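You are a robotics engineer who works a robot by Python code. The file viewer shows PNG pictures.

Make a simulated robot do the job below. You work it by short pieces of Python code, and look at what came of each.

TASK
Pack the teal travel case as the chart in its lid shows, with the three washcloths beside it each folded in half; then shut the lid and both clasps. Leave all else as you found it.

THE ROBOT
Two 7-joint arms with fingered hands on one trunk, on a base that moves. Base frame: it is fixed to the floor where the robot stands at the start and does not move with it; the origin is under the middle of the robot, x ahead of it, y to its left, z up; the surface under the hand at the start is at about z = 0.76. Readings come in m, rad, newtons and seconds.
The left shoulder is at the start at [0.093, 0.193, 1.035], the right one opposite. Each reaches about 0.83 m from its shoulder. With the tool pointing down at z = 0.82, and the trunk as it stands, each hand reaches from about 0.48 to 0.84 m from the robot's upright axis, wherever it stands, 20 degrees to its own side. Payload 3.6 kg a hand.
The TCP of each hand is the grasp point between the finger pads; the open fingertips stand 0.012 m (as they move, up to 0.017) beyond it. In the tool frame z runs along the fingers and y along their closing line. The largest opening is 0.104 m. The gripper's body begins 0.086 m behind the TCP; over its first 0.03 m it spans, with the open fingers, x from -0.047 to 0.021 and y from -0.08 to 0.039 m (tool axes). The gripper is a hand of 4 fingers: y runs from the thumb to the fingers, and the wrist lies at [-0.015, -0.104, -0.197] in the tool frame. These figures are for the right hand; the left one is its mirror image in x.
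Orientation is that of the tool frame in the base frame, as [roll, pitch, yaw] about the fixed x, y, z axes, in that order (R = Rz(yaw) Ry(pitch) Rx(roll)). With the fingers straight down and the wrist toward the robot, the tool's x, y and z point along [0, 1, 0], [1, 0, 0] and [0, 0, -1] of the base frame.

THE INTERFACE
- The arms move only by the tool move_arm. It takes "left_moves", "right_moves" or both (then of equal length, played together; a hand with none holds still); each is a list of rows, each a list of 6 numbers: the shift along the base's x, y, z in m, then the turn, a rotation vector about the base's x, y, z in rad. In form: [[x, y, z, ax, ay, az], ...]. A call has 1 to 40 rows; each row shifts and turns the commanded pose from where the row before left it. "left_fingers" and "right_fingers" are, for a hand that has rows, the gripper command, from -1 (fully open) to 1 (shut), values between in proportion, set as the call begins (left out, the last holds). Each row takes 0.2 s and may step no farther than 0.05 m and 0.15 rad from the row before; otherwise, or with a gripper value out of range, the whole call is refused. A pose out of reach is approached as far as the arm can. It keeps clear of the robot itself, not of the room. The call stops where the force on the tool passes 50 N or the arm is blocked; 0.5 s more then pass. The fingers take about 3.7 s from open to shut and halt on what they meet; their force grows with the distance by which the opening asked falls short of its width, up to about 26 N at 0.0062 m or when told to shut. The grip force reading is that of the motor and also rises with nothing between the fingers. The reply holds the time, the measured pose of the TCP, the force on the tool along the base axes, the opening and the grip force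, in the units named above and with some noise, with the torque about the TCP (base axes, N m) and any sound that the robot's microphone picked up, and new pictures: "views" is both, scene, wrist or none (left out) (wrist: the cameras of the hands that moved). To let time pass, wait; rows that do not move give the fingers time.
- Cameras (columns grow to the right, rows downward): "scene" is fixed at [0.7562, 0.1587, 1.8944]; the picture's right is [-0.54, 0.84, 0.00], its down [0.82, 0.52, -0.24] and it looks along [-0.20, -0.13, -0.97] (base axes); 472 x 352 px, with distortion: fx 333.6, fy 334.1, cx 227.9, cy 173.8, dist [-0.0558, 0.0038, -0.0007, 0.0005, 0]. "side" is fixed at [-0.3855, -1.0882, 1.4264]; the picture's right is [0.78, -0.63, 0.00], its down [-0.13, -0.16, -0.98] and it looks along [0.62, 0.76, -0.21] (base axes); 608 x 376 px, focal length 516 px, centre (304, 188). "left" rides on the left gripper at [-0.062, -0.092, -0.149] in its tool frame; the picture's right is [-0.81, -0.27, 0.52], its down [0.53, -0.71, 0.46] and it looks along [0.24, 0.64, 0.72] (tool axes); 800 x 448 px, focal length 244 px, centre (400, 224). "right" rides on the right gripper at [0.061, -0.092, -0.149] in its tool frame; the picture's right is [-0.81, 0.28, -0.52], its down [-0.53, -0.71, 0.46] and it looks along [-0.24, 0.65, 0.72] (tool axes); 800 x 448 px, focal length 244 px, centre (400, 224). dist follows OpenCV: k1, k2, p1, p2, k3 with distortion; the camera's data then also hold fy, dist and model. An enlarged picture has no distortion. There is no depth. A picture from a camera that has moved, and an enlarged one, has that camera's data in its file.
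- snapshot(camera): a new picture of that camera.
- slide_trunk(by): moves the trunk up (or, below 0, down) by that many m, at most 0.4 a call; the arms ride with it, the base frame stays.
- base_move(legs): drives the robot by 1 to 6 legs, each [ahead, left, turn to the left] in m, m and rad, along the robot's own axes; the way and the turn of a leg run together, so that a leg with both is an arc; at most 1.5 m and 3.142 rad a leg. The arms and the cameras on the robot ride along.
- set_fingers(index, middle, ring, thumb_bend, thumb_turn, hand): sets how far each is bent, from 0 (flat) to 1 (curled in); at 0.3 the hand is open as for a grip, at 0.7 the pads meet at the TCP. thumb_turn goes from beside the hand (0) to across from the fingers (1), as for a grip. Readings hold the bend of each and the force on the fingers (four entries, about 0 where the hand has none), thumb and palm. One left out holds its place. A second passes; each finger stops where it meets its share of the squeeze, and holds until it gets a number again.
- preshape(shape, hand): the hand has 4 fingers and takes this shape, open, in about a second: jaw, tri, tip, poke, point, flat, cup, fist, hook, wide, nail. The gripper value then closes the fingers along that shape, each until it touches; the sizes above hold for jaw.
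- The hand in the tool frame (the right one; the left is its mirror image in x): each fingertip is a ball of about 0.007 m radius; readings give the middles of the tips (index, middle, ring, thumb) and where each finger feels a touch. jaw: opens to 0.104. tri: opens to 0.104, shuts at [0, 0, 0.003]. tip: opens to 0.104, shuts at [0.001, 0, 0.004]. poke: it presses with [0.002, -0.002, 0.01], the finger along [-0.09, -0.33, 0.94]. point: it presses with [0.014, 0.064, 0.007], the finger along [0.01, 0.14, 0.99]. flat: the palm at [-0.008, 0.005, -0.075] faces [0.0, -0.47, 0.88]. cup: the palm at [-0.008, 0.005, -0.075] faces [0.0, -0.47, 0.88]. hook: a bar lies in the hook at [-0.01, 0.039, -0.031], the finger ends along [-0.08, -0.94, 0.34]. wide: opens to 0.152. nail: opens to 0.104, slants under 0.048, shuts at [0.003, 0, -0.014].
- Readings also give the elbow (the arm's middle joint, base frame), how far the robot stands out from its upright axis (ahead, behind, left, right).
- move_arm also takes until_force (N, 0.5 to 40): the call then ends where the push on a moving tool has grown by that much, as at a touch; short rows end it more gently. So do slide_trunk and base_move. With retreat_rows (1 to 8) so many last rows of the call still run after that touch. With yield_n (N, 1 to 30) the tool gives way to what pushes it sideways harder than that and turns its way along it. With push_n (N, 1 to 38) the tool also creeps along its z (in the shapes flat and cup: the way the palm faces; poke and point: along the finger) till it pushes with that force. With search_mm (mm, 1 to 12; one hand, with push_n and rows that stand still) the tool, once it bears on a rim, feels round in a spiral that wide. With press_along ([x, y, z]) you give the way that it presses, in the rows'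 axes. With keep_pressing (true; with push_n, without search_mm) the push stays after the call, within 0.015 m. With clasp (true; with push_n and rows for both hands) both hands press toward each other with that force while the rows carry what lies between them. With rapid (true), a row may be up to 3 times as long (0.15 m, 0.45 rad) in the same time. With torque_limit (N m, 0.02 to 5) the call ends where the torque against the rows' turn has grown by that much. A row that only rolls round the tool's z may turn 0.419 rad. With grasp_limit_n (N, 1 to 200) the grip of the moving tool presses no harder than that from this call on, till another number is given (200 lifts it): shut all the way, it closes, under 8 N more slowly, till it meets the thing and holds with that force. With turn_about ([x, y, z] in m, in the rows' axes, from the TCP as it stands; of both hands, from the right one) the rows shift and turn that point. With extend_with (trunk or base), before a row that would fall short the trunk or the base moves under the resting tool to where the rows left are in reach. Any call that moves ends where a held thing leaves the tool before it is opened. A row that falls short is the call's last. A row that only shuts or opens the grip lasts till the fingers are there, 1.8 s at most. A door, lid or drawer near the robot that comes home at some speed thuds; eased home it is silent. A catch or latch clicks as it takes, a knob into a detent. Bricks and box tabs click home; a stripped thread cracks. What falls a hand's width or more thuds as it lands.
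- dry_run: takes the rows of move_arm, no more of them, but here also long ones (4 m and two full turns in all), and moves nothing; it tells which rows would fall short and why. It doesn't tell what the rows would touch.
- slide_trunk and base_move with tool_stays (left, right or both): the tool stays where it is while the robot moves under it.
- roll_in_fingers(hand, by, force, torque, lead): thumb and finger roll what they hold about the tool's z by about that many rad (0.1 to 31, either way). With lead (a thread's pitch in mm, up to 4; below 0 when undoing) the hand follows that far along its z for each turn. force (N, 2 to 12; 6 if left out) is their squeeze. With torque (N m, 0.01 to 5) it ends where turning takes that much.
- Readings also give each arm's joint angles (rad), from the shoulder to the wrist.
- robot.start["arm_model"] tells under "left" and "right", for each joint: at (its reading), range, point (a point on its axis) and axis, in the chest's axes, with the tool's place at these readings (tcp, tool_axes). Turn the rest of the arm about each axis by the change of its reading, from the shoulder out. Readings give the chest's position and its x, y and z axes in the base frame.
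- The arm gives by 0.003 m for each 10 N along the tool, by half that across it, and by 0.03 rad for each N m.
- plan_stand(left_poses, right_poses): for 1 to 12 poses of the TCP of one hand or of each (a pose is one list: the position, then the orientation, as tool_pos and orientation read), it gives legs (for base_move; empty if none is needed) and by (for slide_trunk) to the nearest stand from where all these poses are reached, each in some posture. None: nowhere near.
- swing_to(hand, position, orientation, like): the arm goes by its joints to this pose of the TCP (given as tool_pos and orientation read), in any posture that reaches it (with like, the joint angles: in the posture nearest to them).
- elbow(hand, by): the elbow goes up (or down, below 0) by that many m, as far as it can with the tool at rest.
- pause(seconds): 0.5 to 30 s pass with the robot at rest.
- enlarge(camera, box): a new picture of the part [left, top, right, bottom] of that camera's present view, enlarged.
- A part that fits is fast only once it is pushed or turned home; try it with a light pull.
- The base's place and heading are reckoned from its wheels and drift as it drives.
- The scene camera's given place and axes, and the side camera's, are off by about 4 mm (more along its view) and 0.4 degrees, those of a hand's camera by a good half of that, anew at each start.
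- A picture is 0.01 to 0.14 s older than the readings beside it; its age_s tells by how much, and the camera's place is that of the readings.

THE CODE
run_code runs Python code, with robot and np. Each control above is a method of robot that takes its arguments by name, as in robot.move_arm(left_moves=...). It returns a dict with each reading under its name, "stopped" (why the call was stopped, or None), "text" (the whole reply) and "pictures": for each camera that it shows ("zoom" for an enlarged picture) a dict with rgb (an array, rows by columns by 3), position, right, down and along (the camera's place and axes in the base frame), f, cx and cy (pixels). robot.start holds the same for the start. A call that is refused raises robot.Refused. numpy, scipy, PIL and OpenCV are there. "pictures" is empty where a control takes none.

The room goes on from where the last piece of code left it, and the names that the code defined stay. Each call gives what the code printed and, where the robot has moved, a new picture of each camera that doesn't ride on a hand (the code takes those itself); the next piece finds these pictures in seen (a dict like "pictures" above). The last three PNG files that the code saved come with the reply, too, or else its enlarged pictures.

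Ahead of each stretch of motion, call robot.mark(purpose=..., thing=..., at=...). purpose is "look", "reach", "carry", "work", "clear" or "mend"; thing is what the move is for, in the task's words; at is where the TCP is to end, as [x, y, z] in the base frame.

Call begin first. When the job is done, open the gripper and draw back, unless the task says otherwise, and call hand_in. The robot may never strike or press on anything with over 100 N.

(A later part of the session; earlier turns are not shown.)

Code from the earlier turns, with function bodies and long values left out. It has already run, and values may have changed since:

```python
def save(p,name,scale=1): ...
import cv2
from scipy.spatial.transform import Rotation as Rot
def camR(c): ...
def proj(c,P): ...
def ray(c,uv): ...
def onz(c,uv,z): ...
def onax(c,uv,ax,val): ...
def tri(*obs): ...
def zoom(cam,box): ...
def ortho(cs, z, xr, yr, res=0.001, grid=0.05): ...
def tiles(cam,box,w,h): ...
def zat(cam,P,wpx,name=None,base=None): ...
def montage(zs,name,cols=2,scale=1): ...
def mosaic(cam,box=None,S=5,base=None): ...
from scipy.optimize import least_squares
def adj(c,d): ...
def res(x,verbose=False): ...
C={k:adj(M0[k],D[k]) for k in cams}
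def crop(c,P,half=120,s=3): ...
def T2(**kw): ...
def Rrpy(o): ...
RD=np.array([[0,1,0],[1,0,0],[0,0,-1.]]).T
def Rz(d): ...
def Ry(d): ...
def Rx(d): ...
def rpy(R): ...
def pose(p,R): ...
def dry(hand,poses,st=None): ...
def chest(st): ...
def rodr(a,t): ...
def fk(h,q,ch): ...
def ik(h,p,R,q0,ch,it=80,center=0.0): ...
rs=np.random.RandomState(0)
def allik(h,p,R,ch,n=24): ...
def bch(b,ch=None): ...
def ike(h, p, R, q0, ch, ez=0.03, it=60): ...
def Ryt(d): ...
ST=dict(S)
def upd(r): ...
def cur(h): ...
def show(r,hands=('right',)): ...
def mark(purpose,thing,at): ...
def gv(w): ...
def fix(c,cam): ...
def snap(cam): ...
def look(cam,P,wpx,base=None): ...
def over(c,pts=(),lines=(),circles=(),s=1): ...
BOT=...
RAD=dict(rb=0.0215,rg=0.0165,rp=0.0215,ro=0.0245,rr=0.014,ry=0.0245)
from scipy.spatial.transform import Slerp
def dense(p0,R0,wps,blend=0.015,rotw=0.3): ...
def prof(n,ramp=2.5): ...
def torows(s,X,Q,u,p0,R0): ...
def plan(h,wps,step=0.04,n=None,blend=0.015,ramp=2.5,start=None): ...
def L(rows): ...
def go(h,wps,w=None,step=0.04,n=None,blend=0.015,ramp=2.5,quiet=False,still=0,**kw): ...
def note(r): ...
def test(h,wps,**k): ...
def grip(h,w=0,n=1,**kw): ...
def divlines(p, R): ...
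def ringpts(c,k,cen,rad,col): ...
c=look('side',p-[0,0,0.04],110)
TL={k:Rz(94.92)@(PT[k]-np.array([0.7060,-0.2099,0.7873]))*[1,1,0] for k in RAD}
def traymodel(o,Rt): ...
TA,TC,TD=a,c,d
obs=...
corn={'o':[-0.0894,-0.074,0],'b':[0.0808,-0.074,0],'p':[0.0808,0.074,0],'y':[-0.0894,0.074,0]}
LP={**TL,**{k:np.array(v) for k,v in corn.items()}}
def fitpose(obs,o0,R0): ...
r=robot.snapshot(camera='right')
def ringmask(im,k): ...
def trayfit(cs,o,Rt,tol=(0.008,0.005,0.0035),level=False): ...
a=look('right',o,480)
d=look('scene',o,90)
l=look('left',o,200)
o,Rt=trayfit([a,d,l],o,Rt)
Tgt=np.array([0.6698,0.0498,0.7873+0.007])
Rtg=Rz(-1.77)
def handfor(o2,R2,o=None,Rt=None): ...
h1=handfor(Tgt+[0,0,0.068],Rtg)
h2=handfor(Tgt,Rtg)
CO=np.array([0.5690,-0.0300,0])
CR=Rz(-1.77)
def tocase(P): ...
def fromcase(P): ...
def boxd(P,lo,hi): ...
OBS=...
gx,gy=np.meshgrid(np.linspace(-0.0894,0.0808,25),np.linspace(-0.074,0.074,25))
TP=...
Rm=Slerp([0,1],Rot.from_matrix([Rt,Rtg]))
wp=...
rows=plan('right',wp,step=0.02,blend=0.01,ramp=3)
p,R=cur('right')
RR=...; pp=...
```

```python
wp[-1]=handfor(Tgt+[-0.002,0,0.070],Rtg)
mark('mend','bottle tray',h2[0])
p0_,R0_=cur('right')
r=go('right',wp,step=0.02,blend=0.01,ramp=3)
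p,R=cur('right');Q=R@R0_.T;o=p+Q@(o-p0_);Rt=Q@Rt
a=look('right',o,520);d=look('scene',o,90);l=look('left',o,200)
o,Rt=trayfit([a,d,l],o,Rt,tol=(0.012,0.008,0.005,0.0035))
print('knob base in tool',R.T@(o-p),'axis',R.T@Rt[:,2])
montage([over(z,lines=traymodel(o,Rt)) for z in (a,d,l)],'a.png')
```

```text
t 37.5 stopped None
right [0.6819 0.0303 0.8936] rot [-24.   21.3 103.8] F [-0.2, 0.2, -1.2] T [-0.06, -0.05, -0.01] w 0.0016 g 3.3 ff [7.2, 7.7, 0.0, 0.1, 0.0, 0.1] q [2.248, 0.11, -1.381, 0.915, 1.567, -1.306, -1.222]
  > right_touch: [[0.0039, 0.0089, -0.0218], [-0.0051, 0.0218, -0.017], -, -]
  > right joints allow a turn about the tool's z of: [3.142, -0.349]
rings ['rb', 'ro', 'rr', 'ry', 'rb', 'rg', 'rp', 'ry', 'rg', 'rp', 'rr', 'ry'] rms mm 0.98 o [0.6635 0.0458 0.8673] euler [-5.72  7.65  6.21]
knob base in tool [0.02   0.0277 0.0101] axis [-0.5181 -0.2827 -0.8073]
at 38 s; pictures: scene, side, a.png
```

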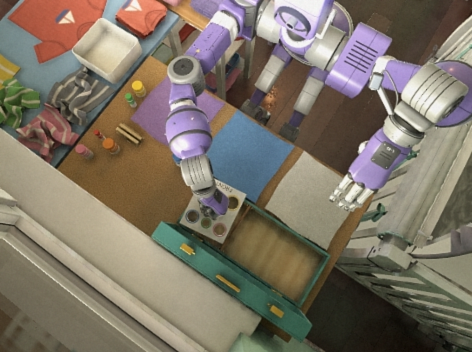

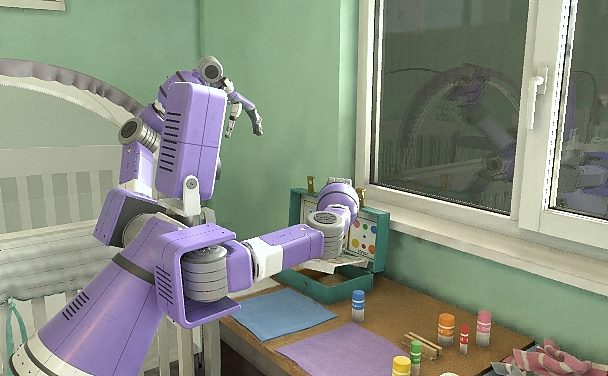

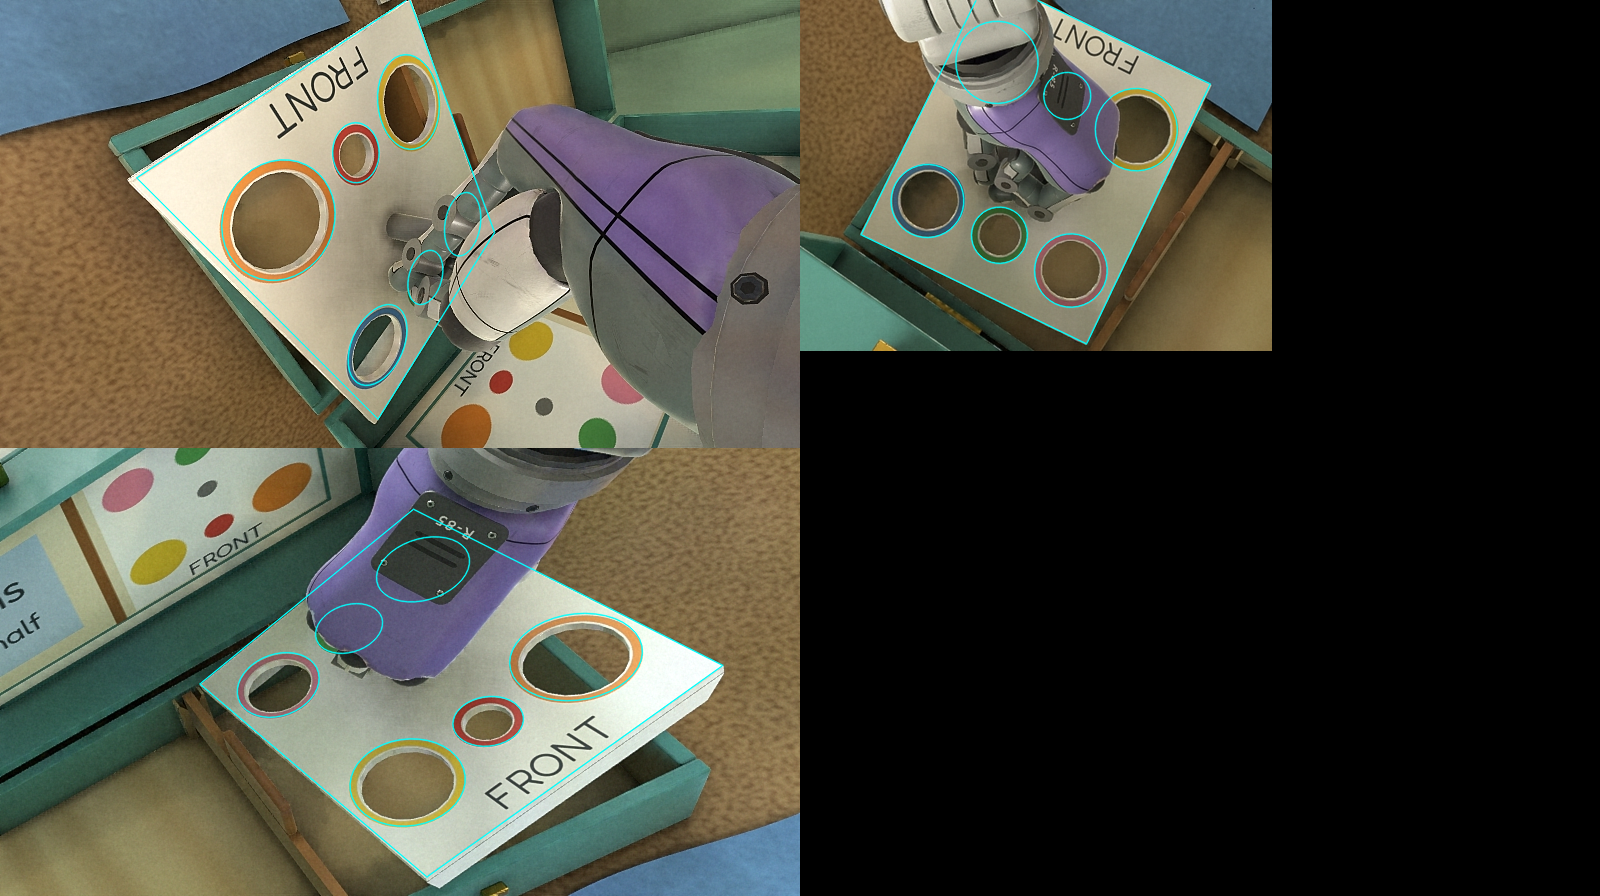

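```python
def traystep(dz,step=0.01,off=(0,0),**kw):
    global o,Rt
    p0_,R0_=cur('right')
    r=go('right',[handfor(Tgt+[off[0],off[1],dz],Rtg)],step=step,ramp=1.5,**kw)
    p,R=cur('right');Q=R@R0_.T;o=p+Q@(o-p0_);Rt=Q@Rt
    a=look('right',o,520);d=look('scene',o,90);l=look('left',o,200)
    o,Rt=trayfit([a,d,l],o,Rt,tol=(0.012,0.008,0.005,0.0035))
    print('knob base in tool',R.T@(o-p),'axis',R.T@Rt[:,2])
    montage([over(z,lines=traymodel(o,Rt)) for z in (a,d,l)],'a.png')
traystep(0.058)
```

```text
t 38.6 stopped None
right [0.6823 0.0292 0.8795] rot [-33.1  16.3  92.3] F [0.1, 0.0, -1.4] T [-0.01, -0.02, -0.01] w 0.002 g 3.0 ff [6.5, 6.9, 0.0, 0.0, 0.0, 0.0] q [2.19, 0.257, -1.414, 1.225, 1.381, -1.1, -0.894]
  > right_touch: [[0.0038, 0.0085, -0.0221], [-0.0047, 0.0219, -0.0161], -, -]
  > right joints allow a turn about the tool's z of: [3.142, -0.698]
rings ['rb', 'rg', 'ro', 'rr', 'ry', 'rb', 'rg', 'rp', 'ry', 'rg', 'rp', 'ro', 'rr', 'ry'] rms mm 0.98 o [0.669  0.0491 0.8526] euler [-1.01  1.32 -1.15]
knob base in tool [0.0214 0.0271 0.0101] axis [-0.5468 -0.2647 -0.7943]
at 39 s; pictures: scene, side, a.png
```

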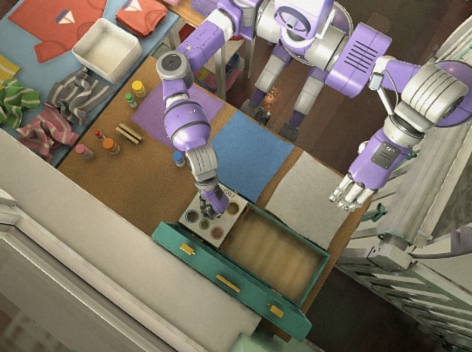

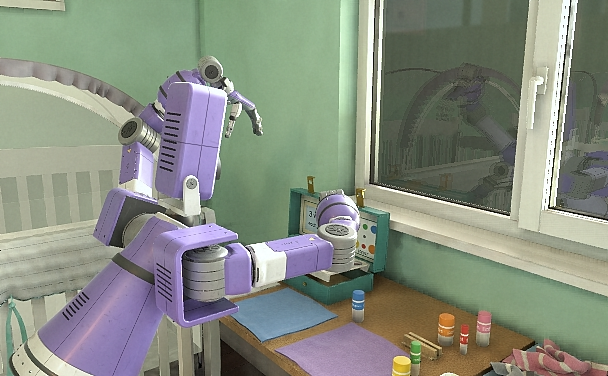

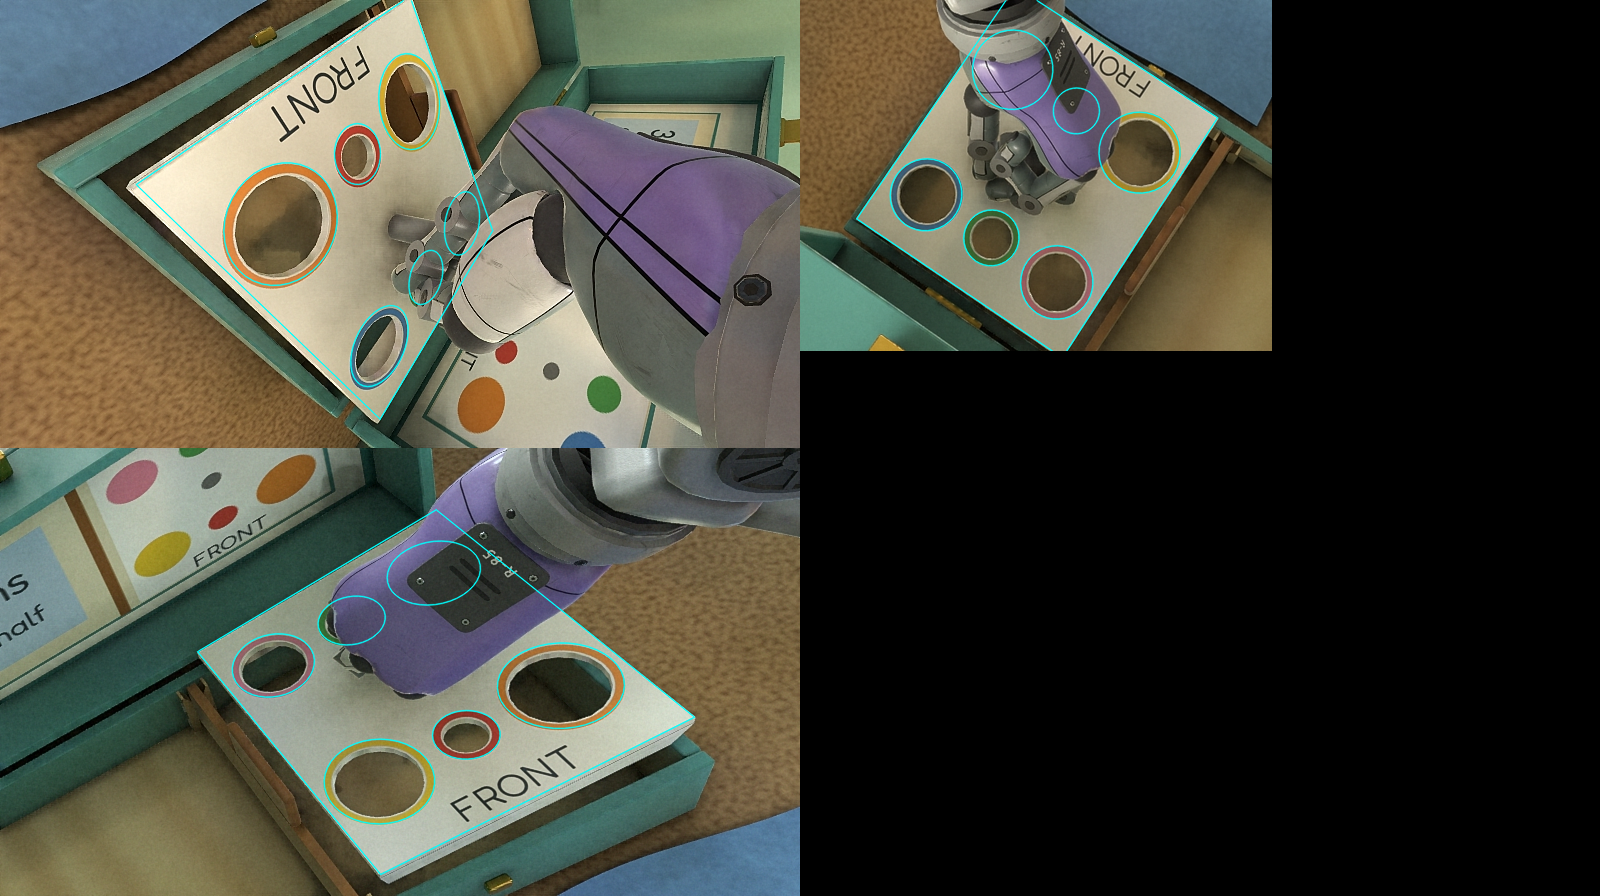

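```python
p0_,R0_=cur('right')
Rc=Rz(-2.0)@Ry(-0.5)@Rx(0.5)
wp=[handfor(Tgt+[0.0003,0.0003,0.049],Rc),handfor(Tgt+[0.0003,0.0003,-0.003],Rc)]
mark('carry','bottle tray',wp[-1][0])
r=go('right',wp,step=0.008,blend=0.002,ramp=1.5,until_force=4)
p,R=cur('right');Q=R@R0_.T;o=p+Q@(o-p0_);Rt=Q@Rt
a=look('right',o,520);d=look('scene',o,90);l=look('left',o,200)
o,Rt=trayfit([a,d,l],o,Rt,tol=(0.012,0.008,0.005,0.0035))
print('knob base in tool',R.T@(o-p),'axis',R.T@Rt[:,2])
montage([over(z,lines=traymodel(o,Rt)) for z in (a,d,l)],'a.png')
```

```text
t 42.7 stopped stopped in row 10 (right hand): the force on the tool changed by as much as was asked; the commanded pose now lies on the row's line, as far along as the tool got
right [0.6819 0.0306 0.8226] rot [-35.   14.9  91.3] F [-0.1, 0.1, 0.5] T [0.0, -0.03, 0.0] w 0.0024 g 2.8 ff [8.8, 9.2, 0.0, 0.1, 0.0, 0.0] q [2.091, 0.286, -1.464, 1.279, 1.278, -0.969, -0.838]
  > right_touch: [[0.004, 0.0092, -0.0226], [-0.0052, 0.0219, -0.0151], -, -]
  > right joints allow a turn about the tool's z of: [2.967, -0.873]
  > stopped in row 10 (right hand): the force on the tool changed by as much as was asked; the commanded pose now lies on the row's line, as far along as the tool got
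rings ['rb', 'ro', 'rr', 'ry', 'rb', 'rg', 'rp', 'ry', 'rb', 'rg', 'rp', 'ro', 'rr', 'ry'] rms mm 0.98 o [0.6698 0.0511 0.7971] euler [ 0.18 -0.72 -1.75]
knob base in tool [0.0206 0.0266 0.0092] axis [-0.5439 -0.2591 -0.7982]
at 43 s; pictures: scene, side, a.png
```

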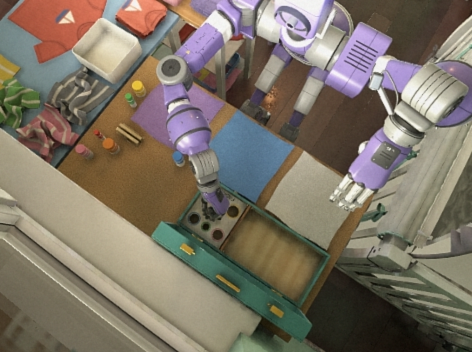

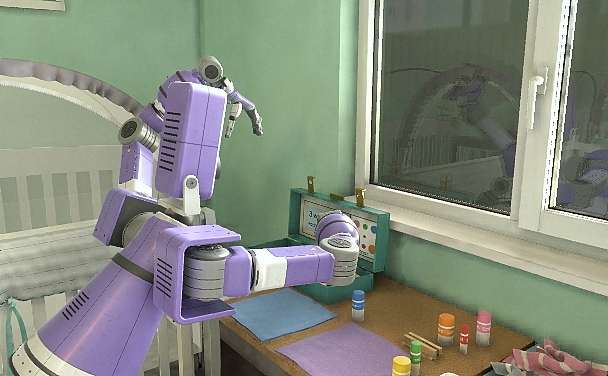

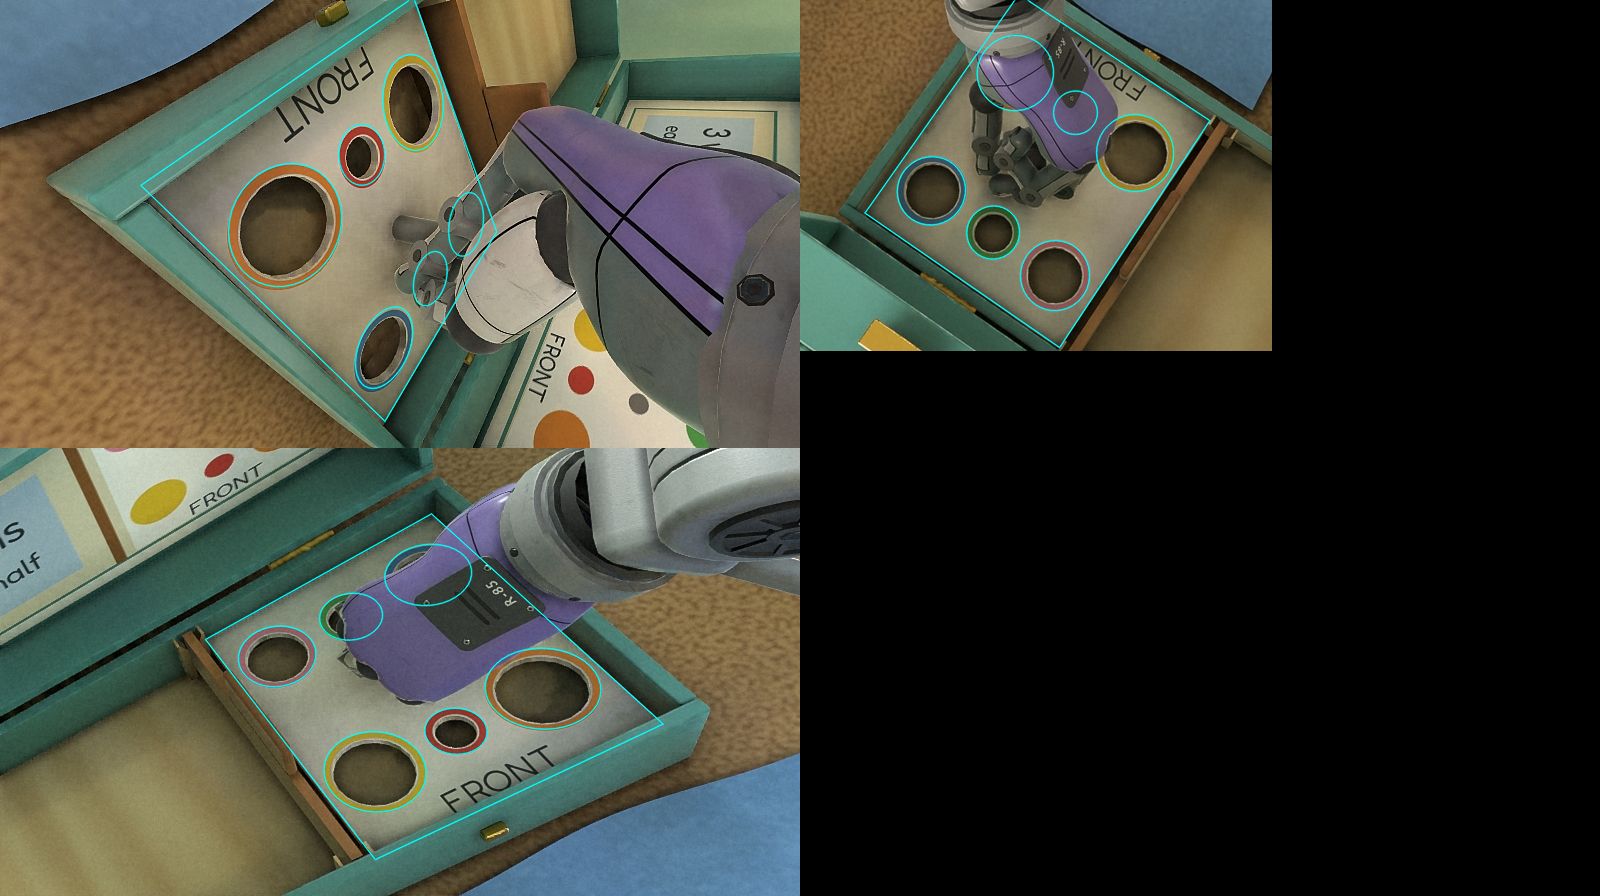

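```python
print(ST['right_bend'],ST['right_fingertips'])
p,R=cur('right')
mark('clear','bottle tray',p+[0,0,0.07])
r=upd(robot.set_fingers(middle=0.52,hand='right'));show(r);note(r);print(ST['right_bend'],ST['right_fingertips'])
a=look('right',o,300);d=look('scene',o,80);l=look('left',o,200)
o,Rt=trayfit([look('right',o,520),d,l],o,Rt)
montage([over(z,lines=traymodel(o,Rt)) for z in (a,d,l)],'a.png')
```

```text
[0.72, 0.69, 0.99, 0.65, 1.0] [[0.0079, -0.0043, 0.0016], [-0.0091, 0.0067, 0.005], [-0.025, -0.006, -0.0611], [-0.0044, -0.0059, -0.0004]]
t 43.9 stopped None
right [0.6814 0.0271 0.8233] rot [-35.   14.9  91.4] F [-4.1, -6.0, 2.0] T [0.09, -0.01, 0.17] w 0.0 g 3.8 ff [7.3, 0.0, 0.0, 0.0, 0.0, 0.0] q [2.091, 0.293, -1.463, 1.283, 1.283, -0.97, -0.845]
  > left_mean force: [0.11, 0.12, -0.08]
  > right_mean force: [-1.57, -2.85, 1.65]
  > right_touch: [[0.0028, 0.0138, -0.0232], -, -, -]
[0.72, 0.51, 0.99, 0.73, 1.0] [[0.0086, -0.0019, 0.0033], [-0.0084, 0.0307, 0.005], [-0.025, -0.006, -0.0611], [-0.0032, -0.0041, 0.0004]]
rings ['rb', 'ro', 'rr', 'ry', 'rb', 'rg', 'rp', 'ro', 'ry', 'rb', 'rg', 'rp', 'ro', 'rr', 'ry'] rms mm 0.98 o [0.6709 0.0514 0.7971] euler [ 0.2  -0.73 -1.51]
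at 44 s; pictures: scene, side, a.png
```

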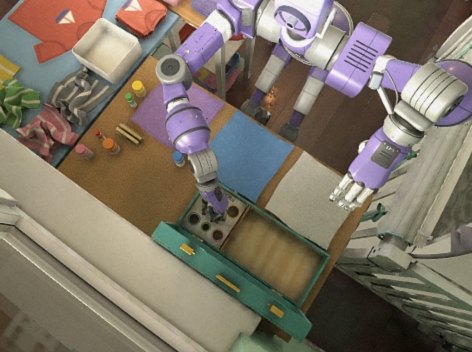

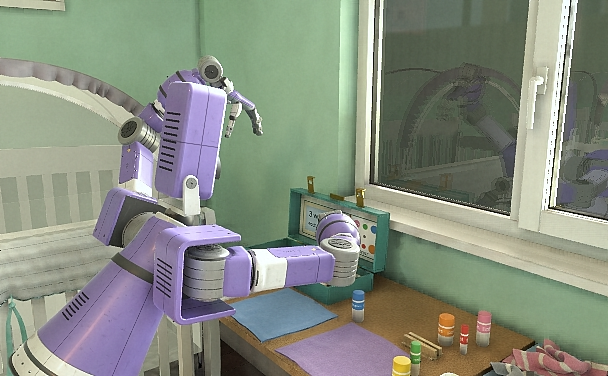

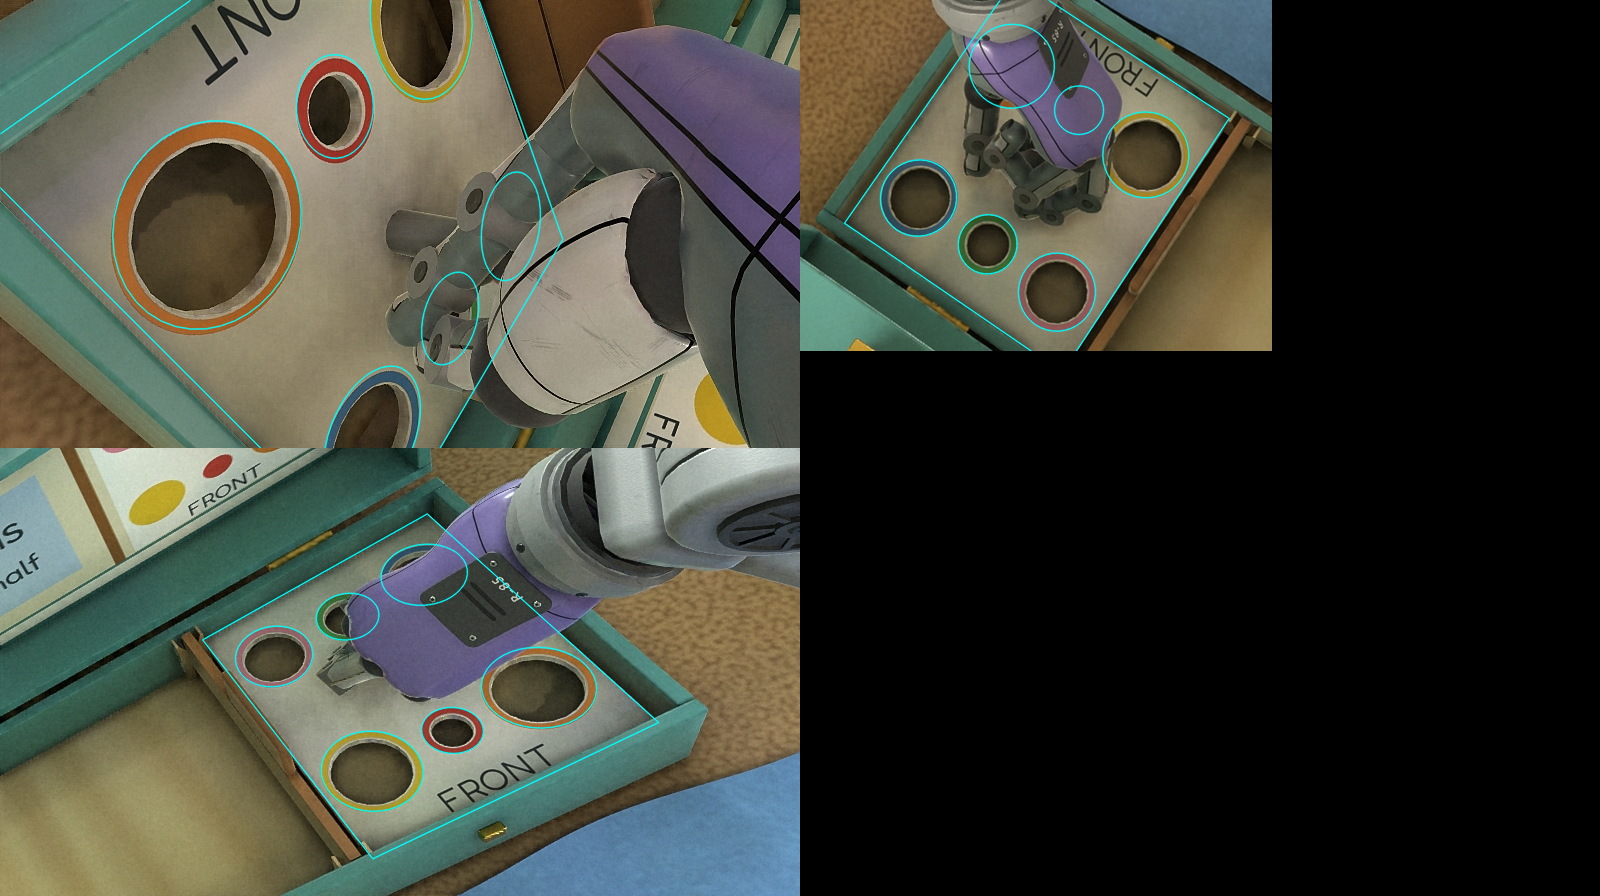

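```python
p,R=cur('right')
r=go('right',[(p+[-0.005,-0.009,0.003],R),(p+[-0.006,-0.010,0.02],R),(p+[-0.008,-0.012,0.06],R)],step=0.02,blend=0.003,ramp=2)
p,R=cur('right')
def bpick(n,depth=0.012): b=np.array(BOT[n][0]);return b+[0,0,-depth]
B=bpick('red',0.011);Rb=Rz(-15)@RD
wp=[(p+[-0.02,-0.04,0.04],Rz(-15)@R),([0.635,-0.22,0.93],Rz(25)@RD),(B+[-0.003,0.015,0.085],Rz(-10)@RD),(B+[0,0,0.04],Rb),(B,Rb)]
test('right',wp)
mark('reach','red bottle',B)
r=go('right',wp,w=0.034,step=0.045,ramp=4,blend=0.01)
d=look('scene',o,80);l=look('left',o,200);s_=look('side',o,90)
o,Rt=trayfit([d,l],o,Rt)
a=look('right',B,200);s2=look('side',B,80)
montage([over(z,lines=traymodel(o,Rt)) for z in (d,l,s_)]+[a,s2],'a.png')
```

```text
t 45.3 stopped None
right [0.674  0.0182 0.8833] rot [-35.   15.   91.3] F [0.2, 0.1, -0.1] T [-0.02, 0.02, 0.0] w 0.0 g 0.0 ff [0.1, 0.0, 0.0, 0.0, 0.1, 0.0] q [2.175, 0.33, -1.401, 1.342, 1.337, -1.08, -0.836]
  > right joints allow a turn about the tool's z of: [3.142, -1.047]
21 rows: every row is in reach
t 49.6 stopped None
right [ 0.6509 -0.4387  0.8222] rot [  0.3   0.2 -15.1] F [0.0, 0.1, 0.1] T [-0.02, 0.0, 0.0] w 0.0328 g 0.1 ff [0.1, 0.1, 0.1, 0.1, 0.1, 0.0] q [1.991, 1.096, -1.311, 1.316, 1.148, -1.049, 0.546]
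  > right joints allow a turn about the tool's z of: [1.571, -1.047]
rings ['rb', 'rg', 'rp', 'ro', 'rr', 'ry', 'rb', 'rg', 'rp', 'ro', 'rr', 'ry'] rms mm 0.79 o [0.6675 0.0488 0.797 ] euler [-0.07 -0.42 -1.69]
at 50 s; pictures: scene, side, a.png
```

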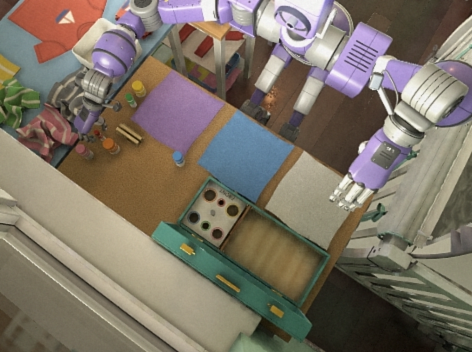

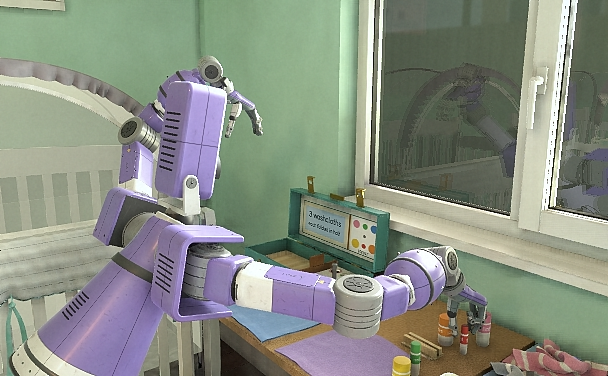

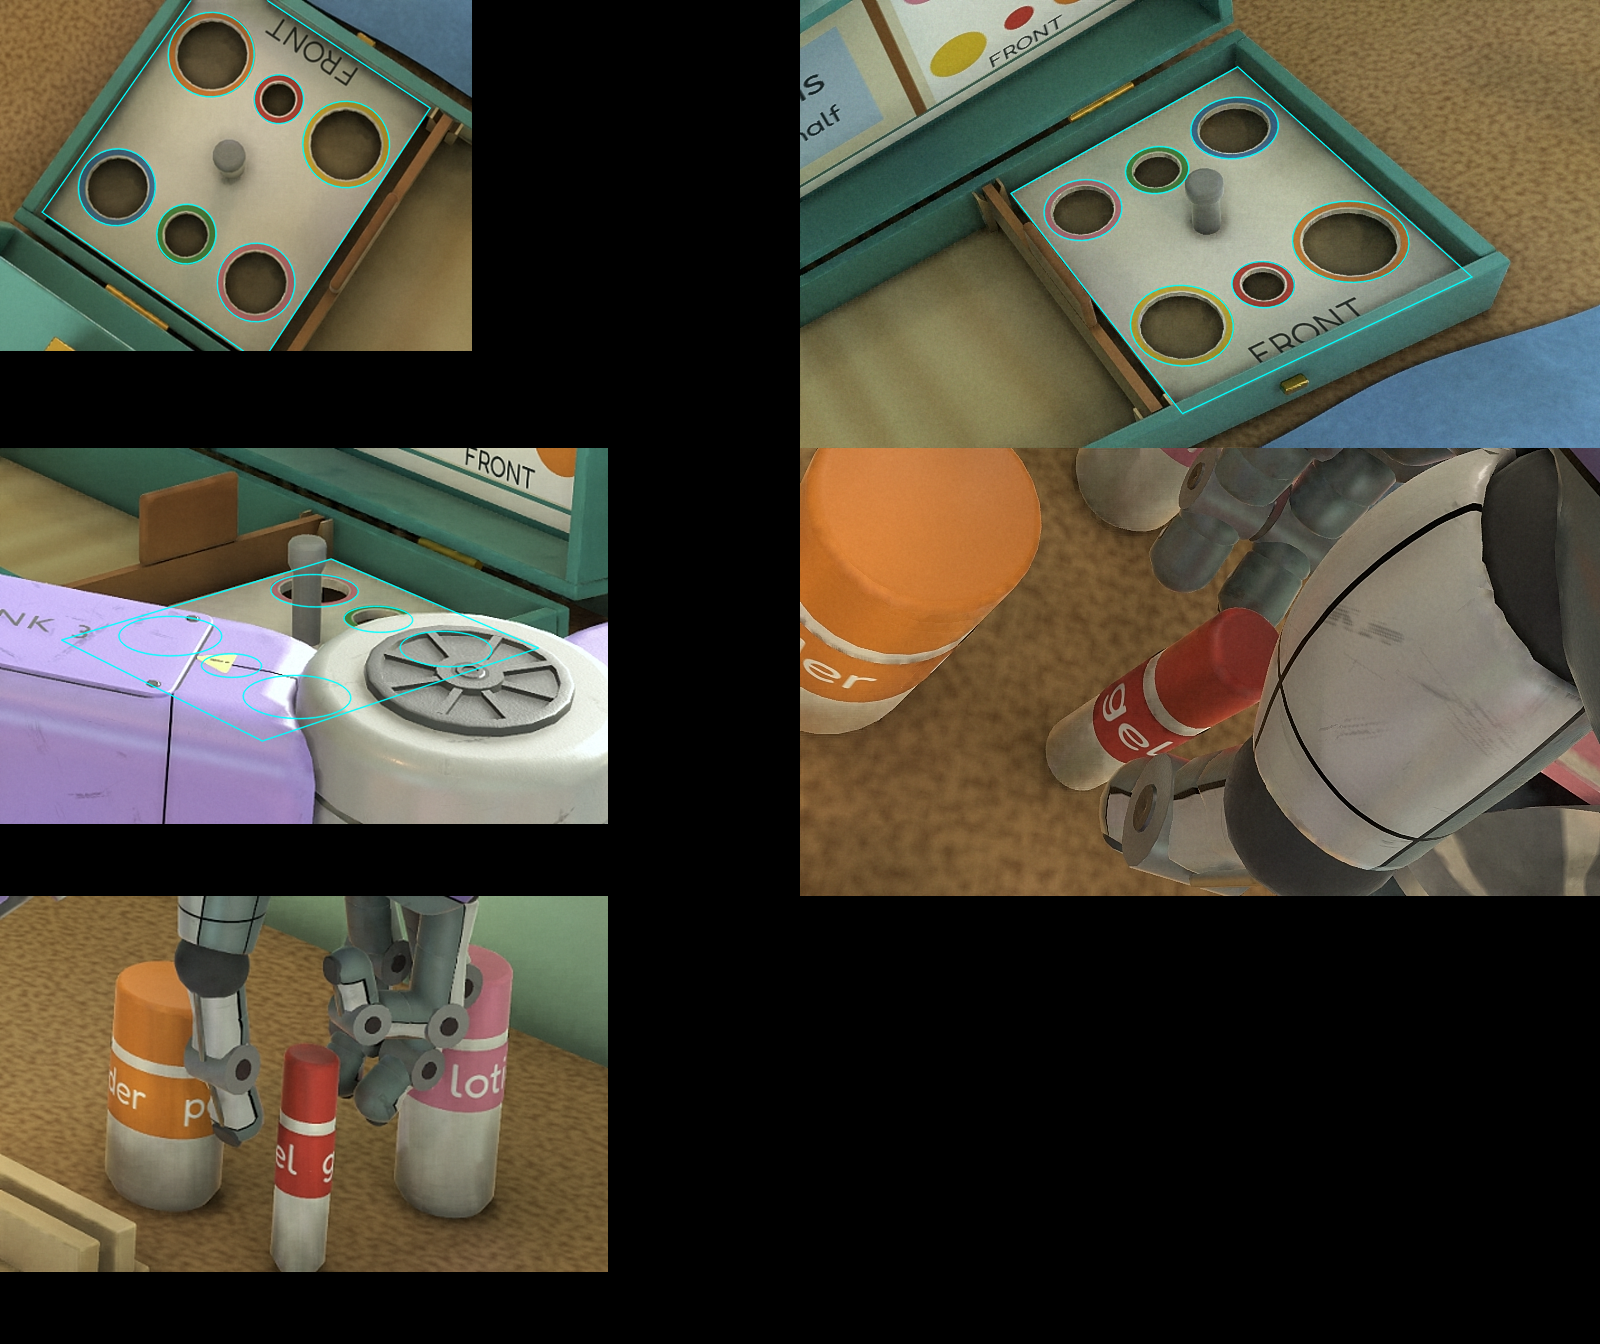

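```python
o0,_=trayfit([C['scene'],crop(C['left'],[0.706,-0.21,0.79],450,1)],np.array([0.7060,-0.2099,0.7873]),Rz(-94.92))
r=grip('right',0,grasp_limit_n=4)
print(ST['right_fingertips'])
def cyl(top,ax,rad,h,c):
    ax=np.array(ax,float);ax/=np.linalg.norm(ax);e1=np.cross(ax,[1,0,0.]);e1/=np.linalg.norm(e1);e2=np.cross(ax,e1)
    a=np.linspace(0,2*np.pi,40);ring=rad*(np.outer(np.cos(a),e1)+np.outer(np.sin(a),e2))
    top=np.array(top,float);bot=top-ax*h
    v=c['position']-top;v-=ax*(v@ax);dd=np.linalg.norm(v);v/=dd;w=np.cross(ax,v);cs_=rad/dd;sn=np.sqrt(1-cs_**2)
    return [top+ring,bot+ring]+[[top+rad*(cs_*v+s*sn*w),bot+rad*(cs_*v+s*sn*w)] for s in (1,-1)]
a=look('right',B-[0,0,0.02],160);s2=look('side',B-[0,0,0.02],70)
montage([over(z,lines=cyl(BOT['red'][0],[0,0,1],0.0085,0.0742,z)) for z in (a,s2)],'a.png')
```

```text
rings ['rb', 'rg', 'rp', 'ro', 'rr', 'ry', 'rb', 'rg', 'rp', 'ro', 'rr', 'ry'] rms mm 0.80 o [ 0.7064 -0.2098  0.7871] euler [ -0.12  -0.37 -94.93]
t 51.7 stopped None
right [ 0.651  -0.4385  0.8222] rot [  0.3   0.1 -15. ] F [-0.1, 0.1, 0.2] T [-0.01, 0.01, 0.0] w 0.0116 g 2.7 ff [0.8, 1.8, 0.0, 0.0, 2.3, 0.1] q [1.991, 1.096, -1.311, 1.316, 1.148, -1.047, 0.546]
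  > left_mean force: [0.08, 0.0, 0.02]
  > right_mean force: [-0.02, 0.09, 0.23]
  > right_touch: [[0.0043, 0.0049, 0.0036], [-0.0071, 0.0087, 0.0035], -, [-0.0021, -0.0072, 0.0029]]
  > right joints allow a turn about the tool's z of: [1.571, -1.047]
[[0.009, 0.0094, 0.0041], [-0.0081, 0.0138, 0.0036], [-0.0253, -0.0075, -0.0588], [0.0005, -0.0131, 0.003]]
at 52 s; pictures: scene, side, a.png
```

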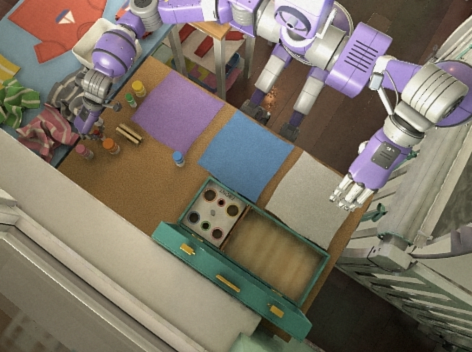

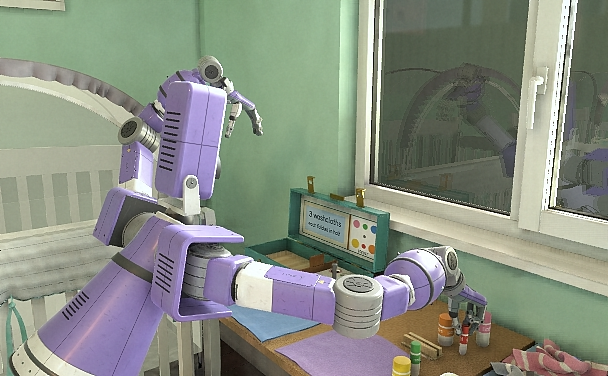

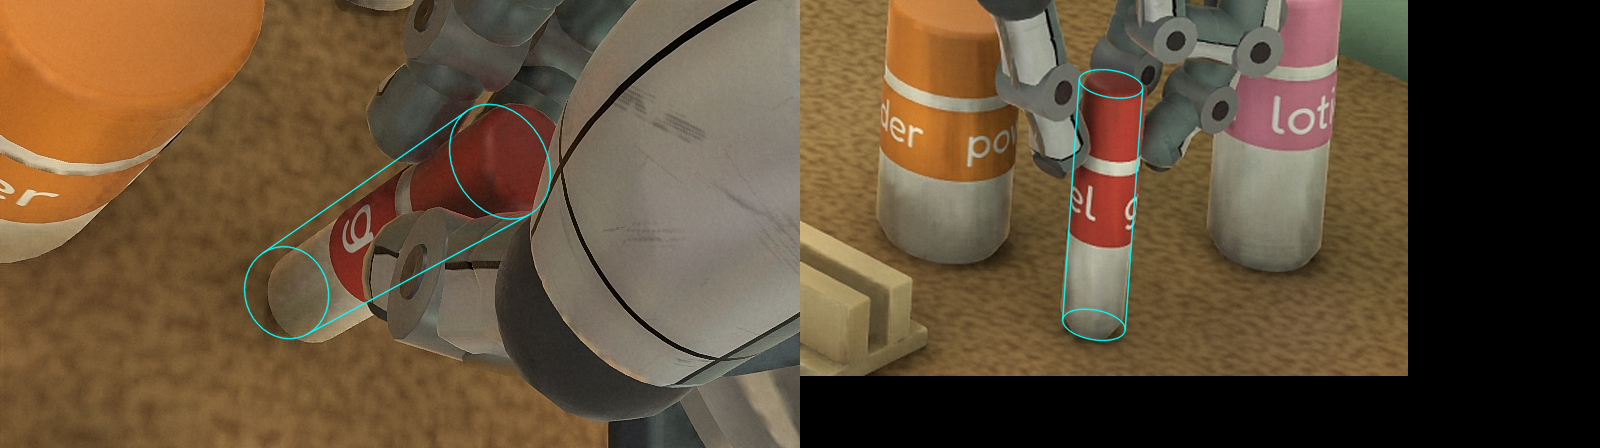

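```python
def touchcen(rad,h='right'):
    T=np.array([t for t in ST[h+'_touch'] if t is not None],float)
    s=least_squares(lambda c:np.r_[np.linalg.norm(T[:,:2]-c,axis=1)-rad,0.05*c],[0,0.]);return np.r_[s.x,0]
HOLE={n:o+Rz(-1.7)@TL[k] for n,k in dict(red='rr',green='rg',blue='rb',pink='rp',orange='ro',yellow='ry').items()}
TRAYO=o.copy();print(HOLE)
FLOOR=0.7695
def carry(n,yaw,via,hover=0.012):
    global HB
    p,R=cur('right');c=touchcen(BOT[n][1]);hb=p[2]-0.76
    HB=dict(n=n,c=c,hb=hb,bot=c+R.T@np.array([0,0,-hb]),ax=R.T@np.array([0,0,1.]))
    Rq=Rz(yaw)@R;H=HOLE[n]
    q=H+[0,0,hover]-Rq@HB['bot'];zc=0.872+hb
    print('centre in tool',c,'target',q)
    wp=[(p+[0,0,0.05],R),([p[0]+via[0],p[1]+via[1],zc],Rz(yaw*0.15)@R),([q[0]-0.004,q[1]-0.05,zc],Rz(yaw*0.9)@R),([q[0],q[1],zc-0.025],Rq),(q,Rq)]
    test('right',wp)
    mark('carry',n+' bottle',q-[0,0,hover+0.0275])
    r=go('right',wp,step=0.042,ramp=4,blend=0.012)
    check()
def check():
    n=HB['n'];p,R=cur('right');H=HOLE[n];hh=BOT[n][0][2]-0.76
    bot=p+R@HB['bot'];ax=R@HB['ax'];print('bottom',bot,'hole',H,'touch centre',touchcen(BOT[n][1]))
    global CK
    CK=[look('right',bot,130),look('left',bot+[0,0,0.02],110),look('side',bot+[0,0,0.02],70),look('scene',bot,60)]
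    k='r'+n[0]
    montage([over(z,lines=cyl(bot+ax*hh,ax,BOT[n][1],hh,z),circles=[(H,RAD[k])]) for z in CK],'a.png')
carry('red',50,(-0.008,0.04))
```

```text
{'red': array([0.6217, 0.0501, 0.797 ]), 'green': array([0.7132, 0.0471, 0.797 ]), 'blue': array([ 0.7121, -0.0001,  0.797 ]), 'pink': array([0.715 , 0.0943, 0.797 ]), 'orange': array([0.6205, 0.0036, 0.797 ]), 'yellow': array([0.6232, 0.0959, 0.797 ])}
centre in tool [-0.0033  0.0012  0.    ] target [0.6189 0.0522 0.8712]
18 rows: every row is in reach
t 55.9 stopped None
right [0.619  0.0529 0.8712] rot [ 0.  -0.  34.9] F [-0.4, 0.1, -0.2] T [-0.01, -0.04, -0.01] w 0.0108 g 2.9 ff [0.7, 2.2, 0.0, 0.0, 2.7, 0.0] q [2.133, 0.326, -1.368, 1.482, 1.155, -1.19, 0.569]
  > right_touch: [[0.0038, 0.005, 0.0044], [-0.0066, 0.0089, 0.0035], -, [-0.0019, -0.0069, 0.0031]]
  > right joints allow a turn about the tool's z of: [1.92, -1.222]
bottom [0.6221 0.0507 0.809 ] hole [0.6217 0.0501 0.797 ] touch centre [-0.0037  0.0011  0.    ]
at 56 s; pictures: scene, side, a.png
```

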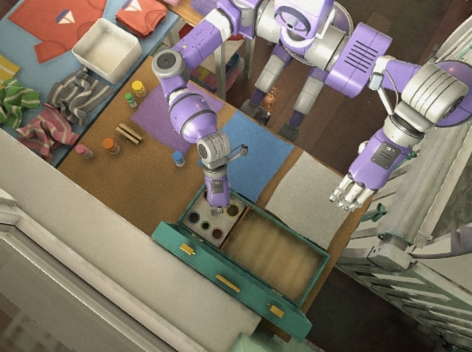

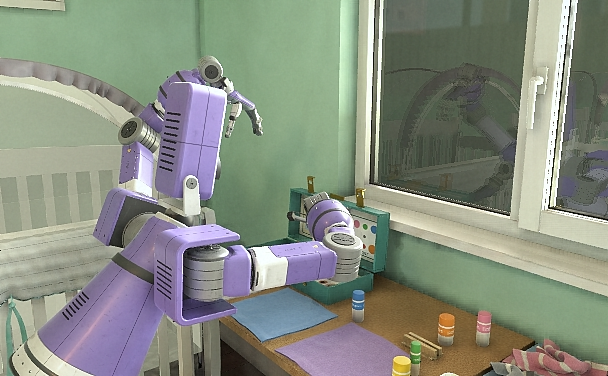

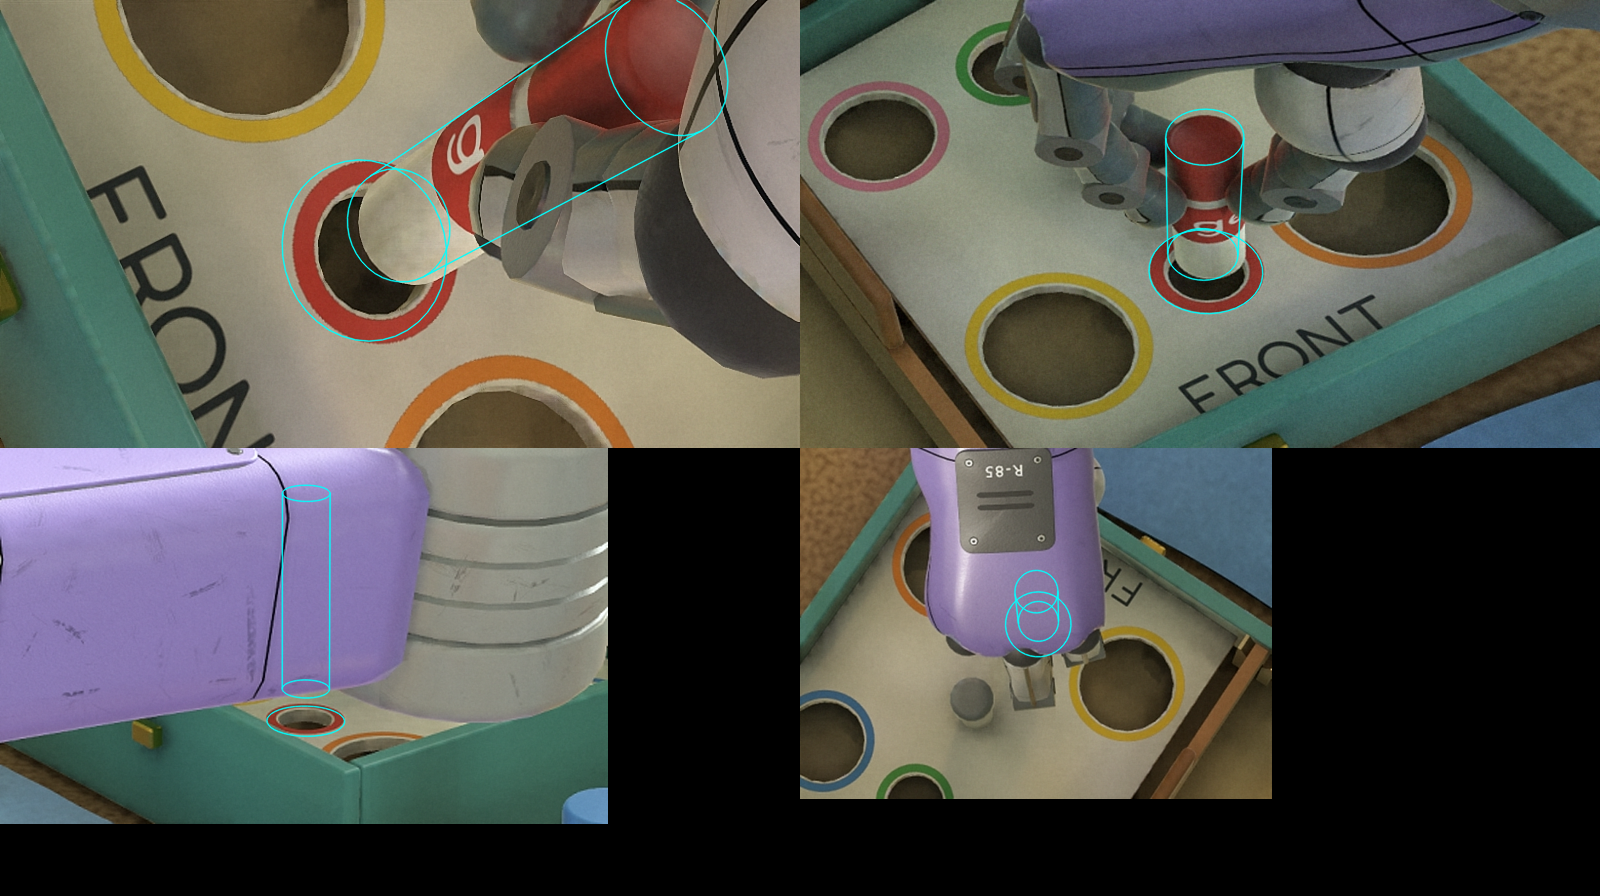

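```python
def insert(off=(0,0),R2=None,extra=0.0005):
    n=HB['n'];p,R=cur('right');H=HOLE[n]+[off[0],off[1],0];R2=R if R2 is None else R2
    q1=H+[0,0,0.004]-R2@HB['bot'];q2=np.r_[H[:2],FLOOR-extra]-R2@HB['bot']
    r=go('right',[(q1,R2),(q2,R2)],step=0.008,blend=0.002,ramp=1.5,until_force=2.5)
    p,R=cur('right');print('bottom now',p+R@HB['bot'])
    return (p+R@HB['bot'])[2]
z=insert((0,0.0003))
check()
```

```text
t 58.0 stopped None
right [0.6192 0.0519 0.8314] rot [ 0.1 -0.  35.1] F [0.1, 0.1, 0.7] T [-0.02, -0.01, 0.0] w 0.0108 g 2.7 ff [0.6, 2.1, 0.0, 0.1, 2.7, 0.0] q [2.072, 0.337, -1.412, 1.489, 1.1, -1.121, 0.585]
  > right_touch: [[0.0048, 0.0051, 0.0037], [-0.007, 0.0095, 0.003], -, [-0.0023, -0.0064, 0.0029]]
  > right joints allow a turn about the tool's z of: [1.92, -1.396]
bottom now [0.6223 0.0498 0.7692]
bottom [0.6223 0.0498 0.7692] hole [0.6217 0.0501 0.797 ] touch centre [-0.0031  0.002   0.    ]
at 58 s; pictures: scene, side, a.png
```

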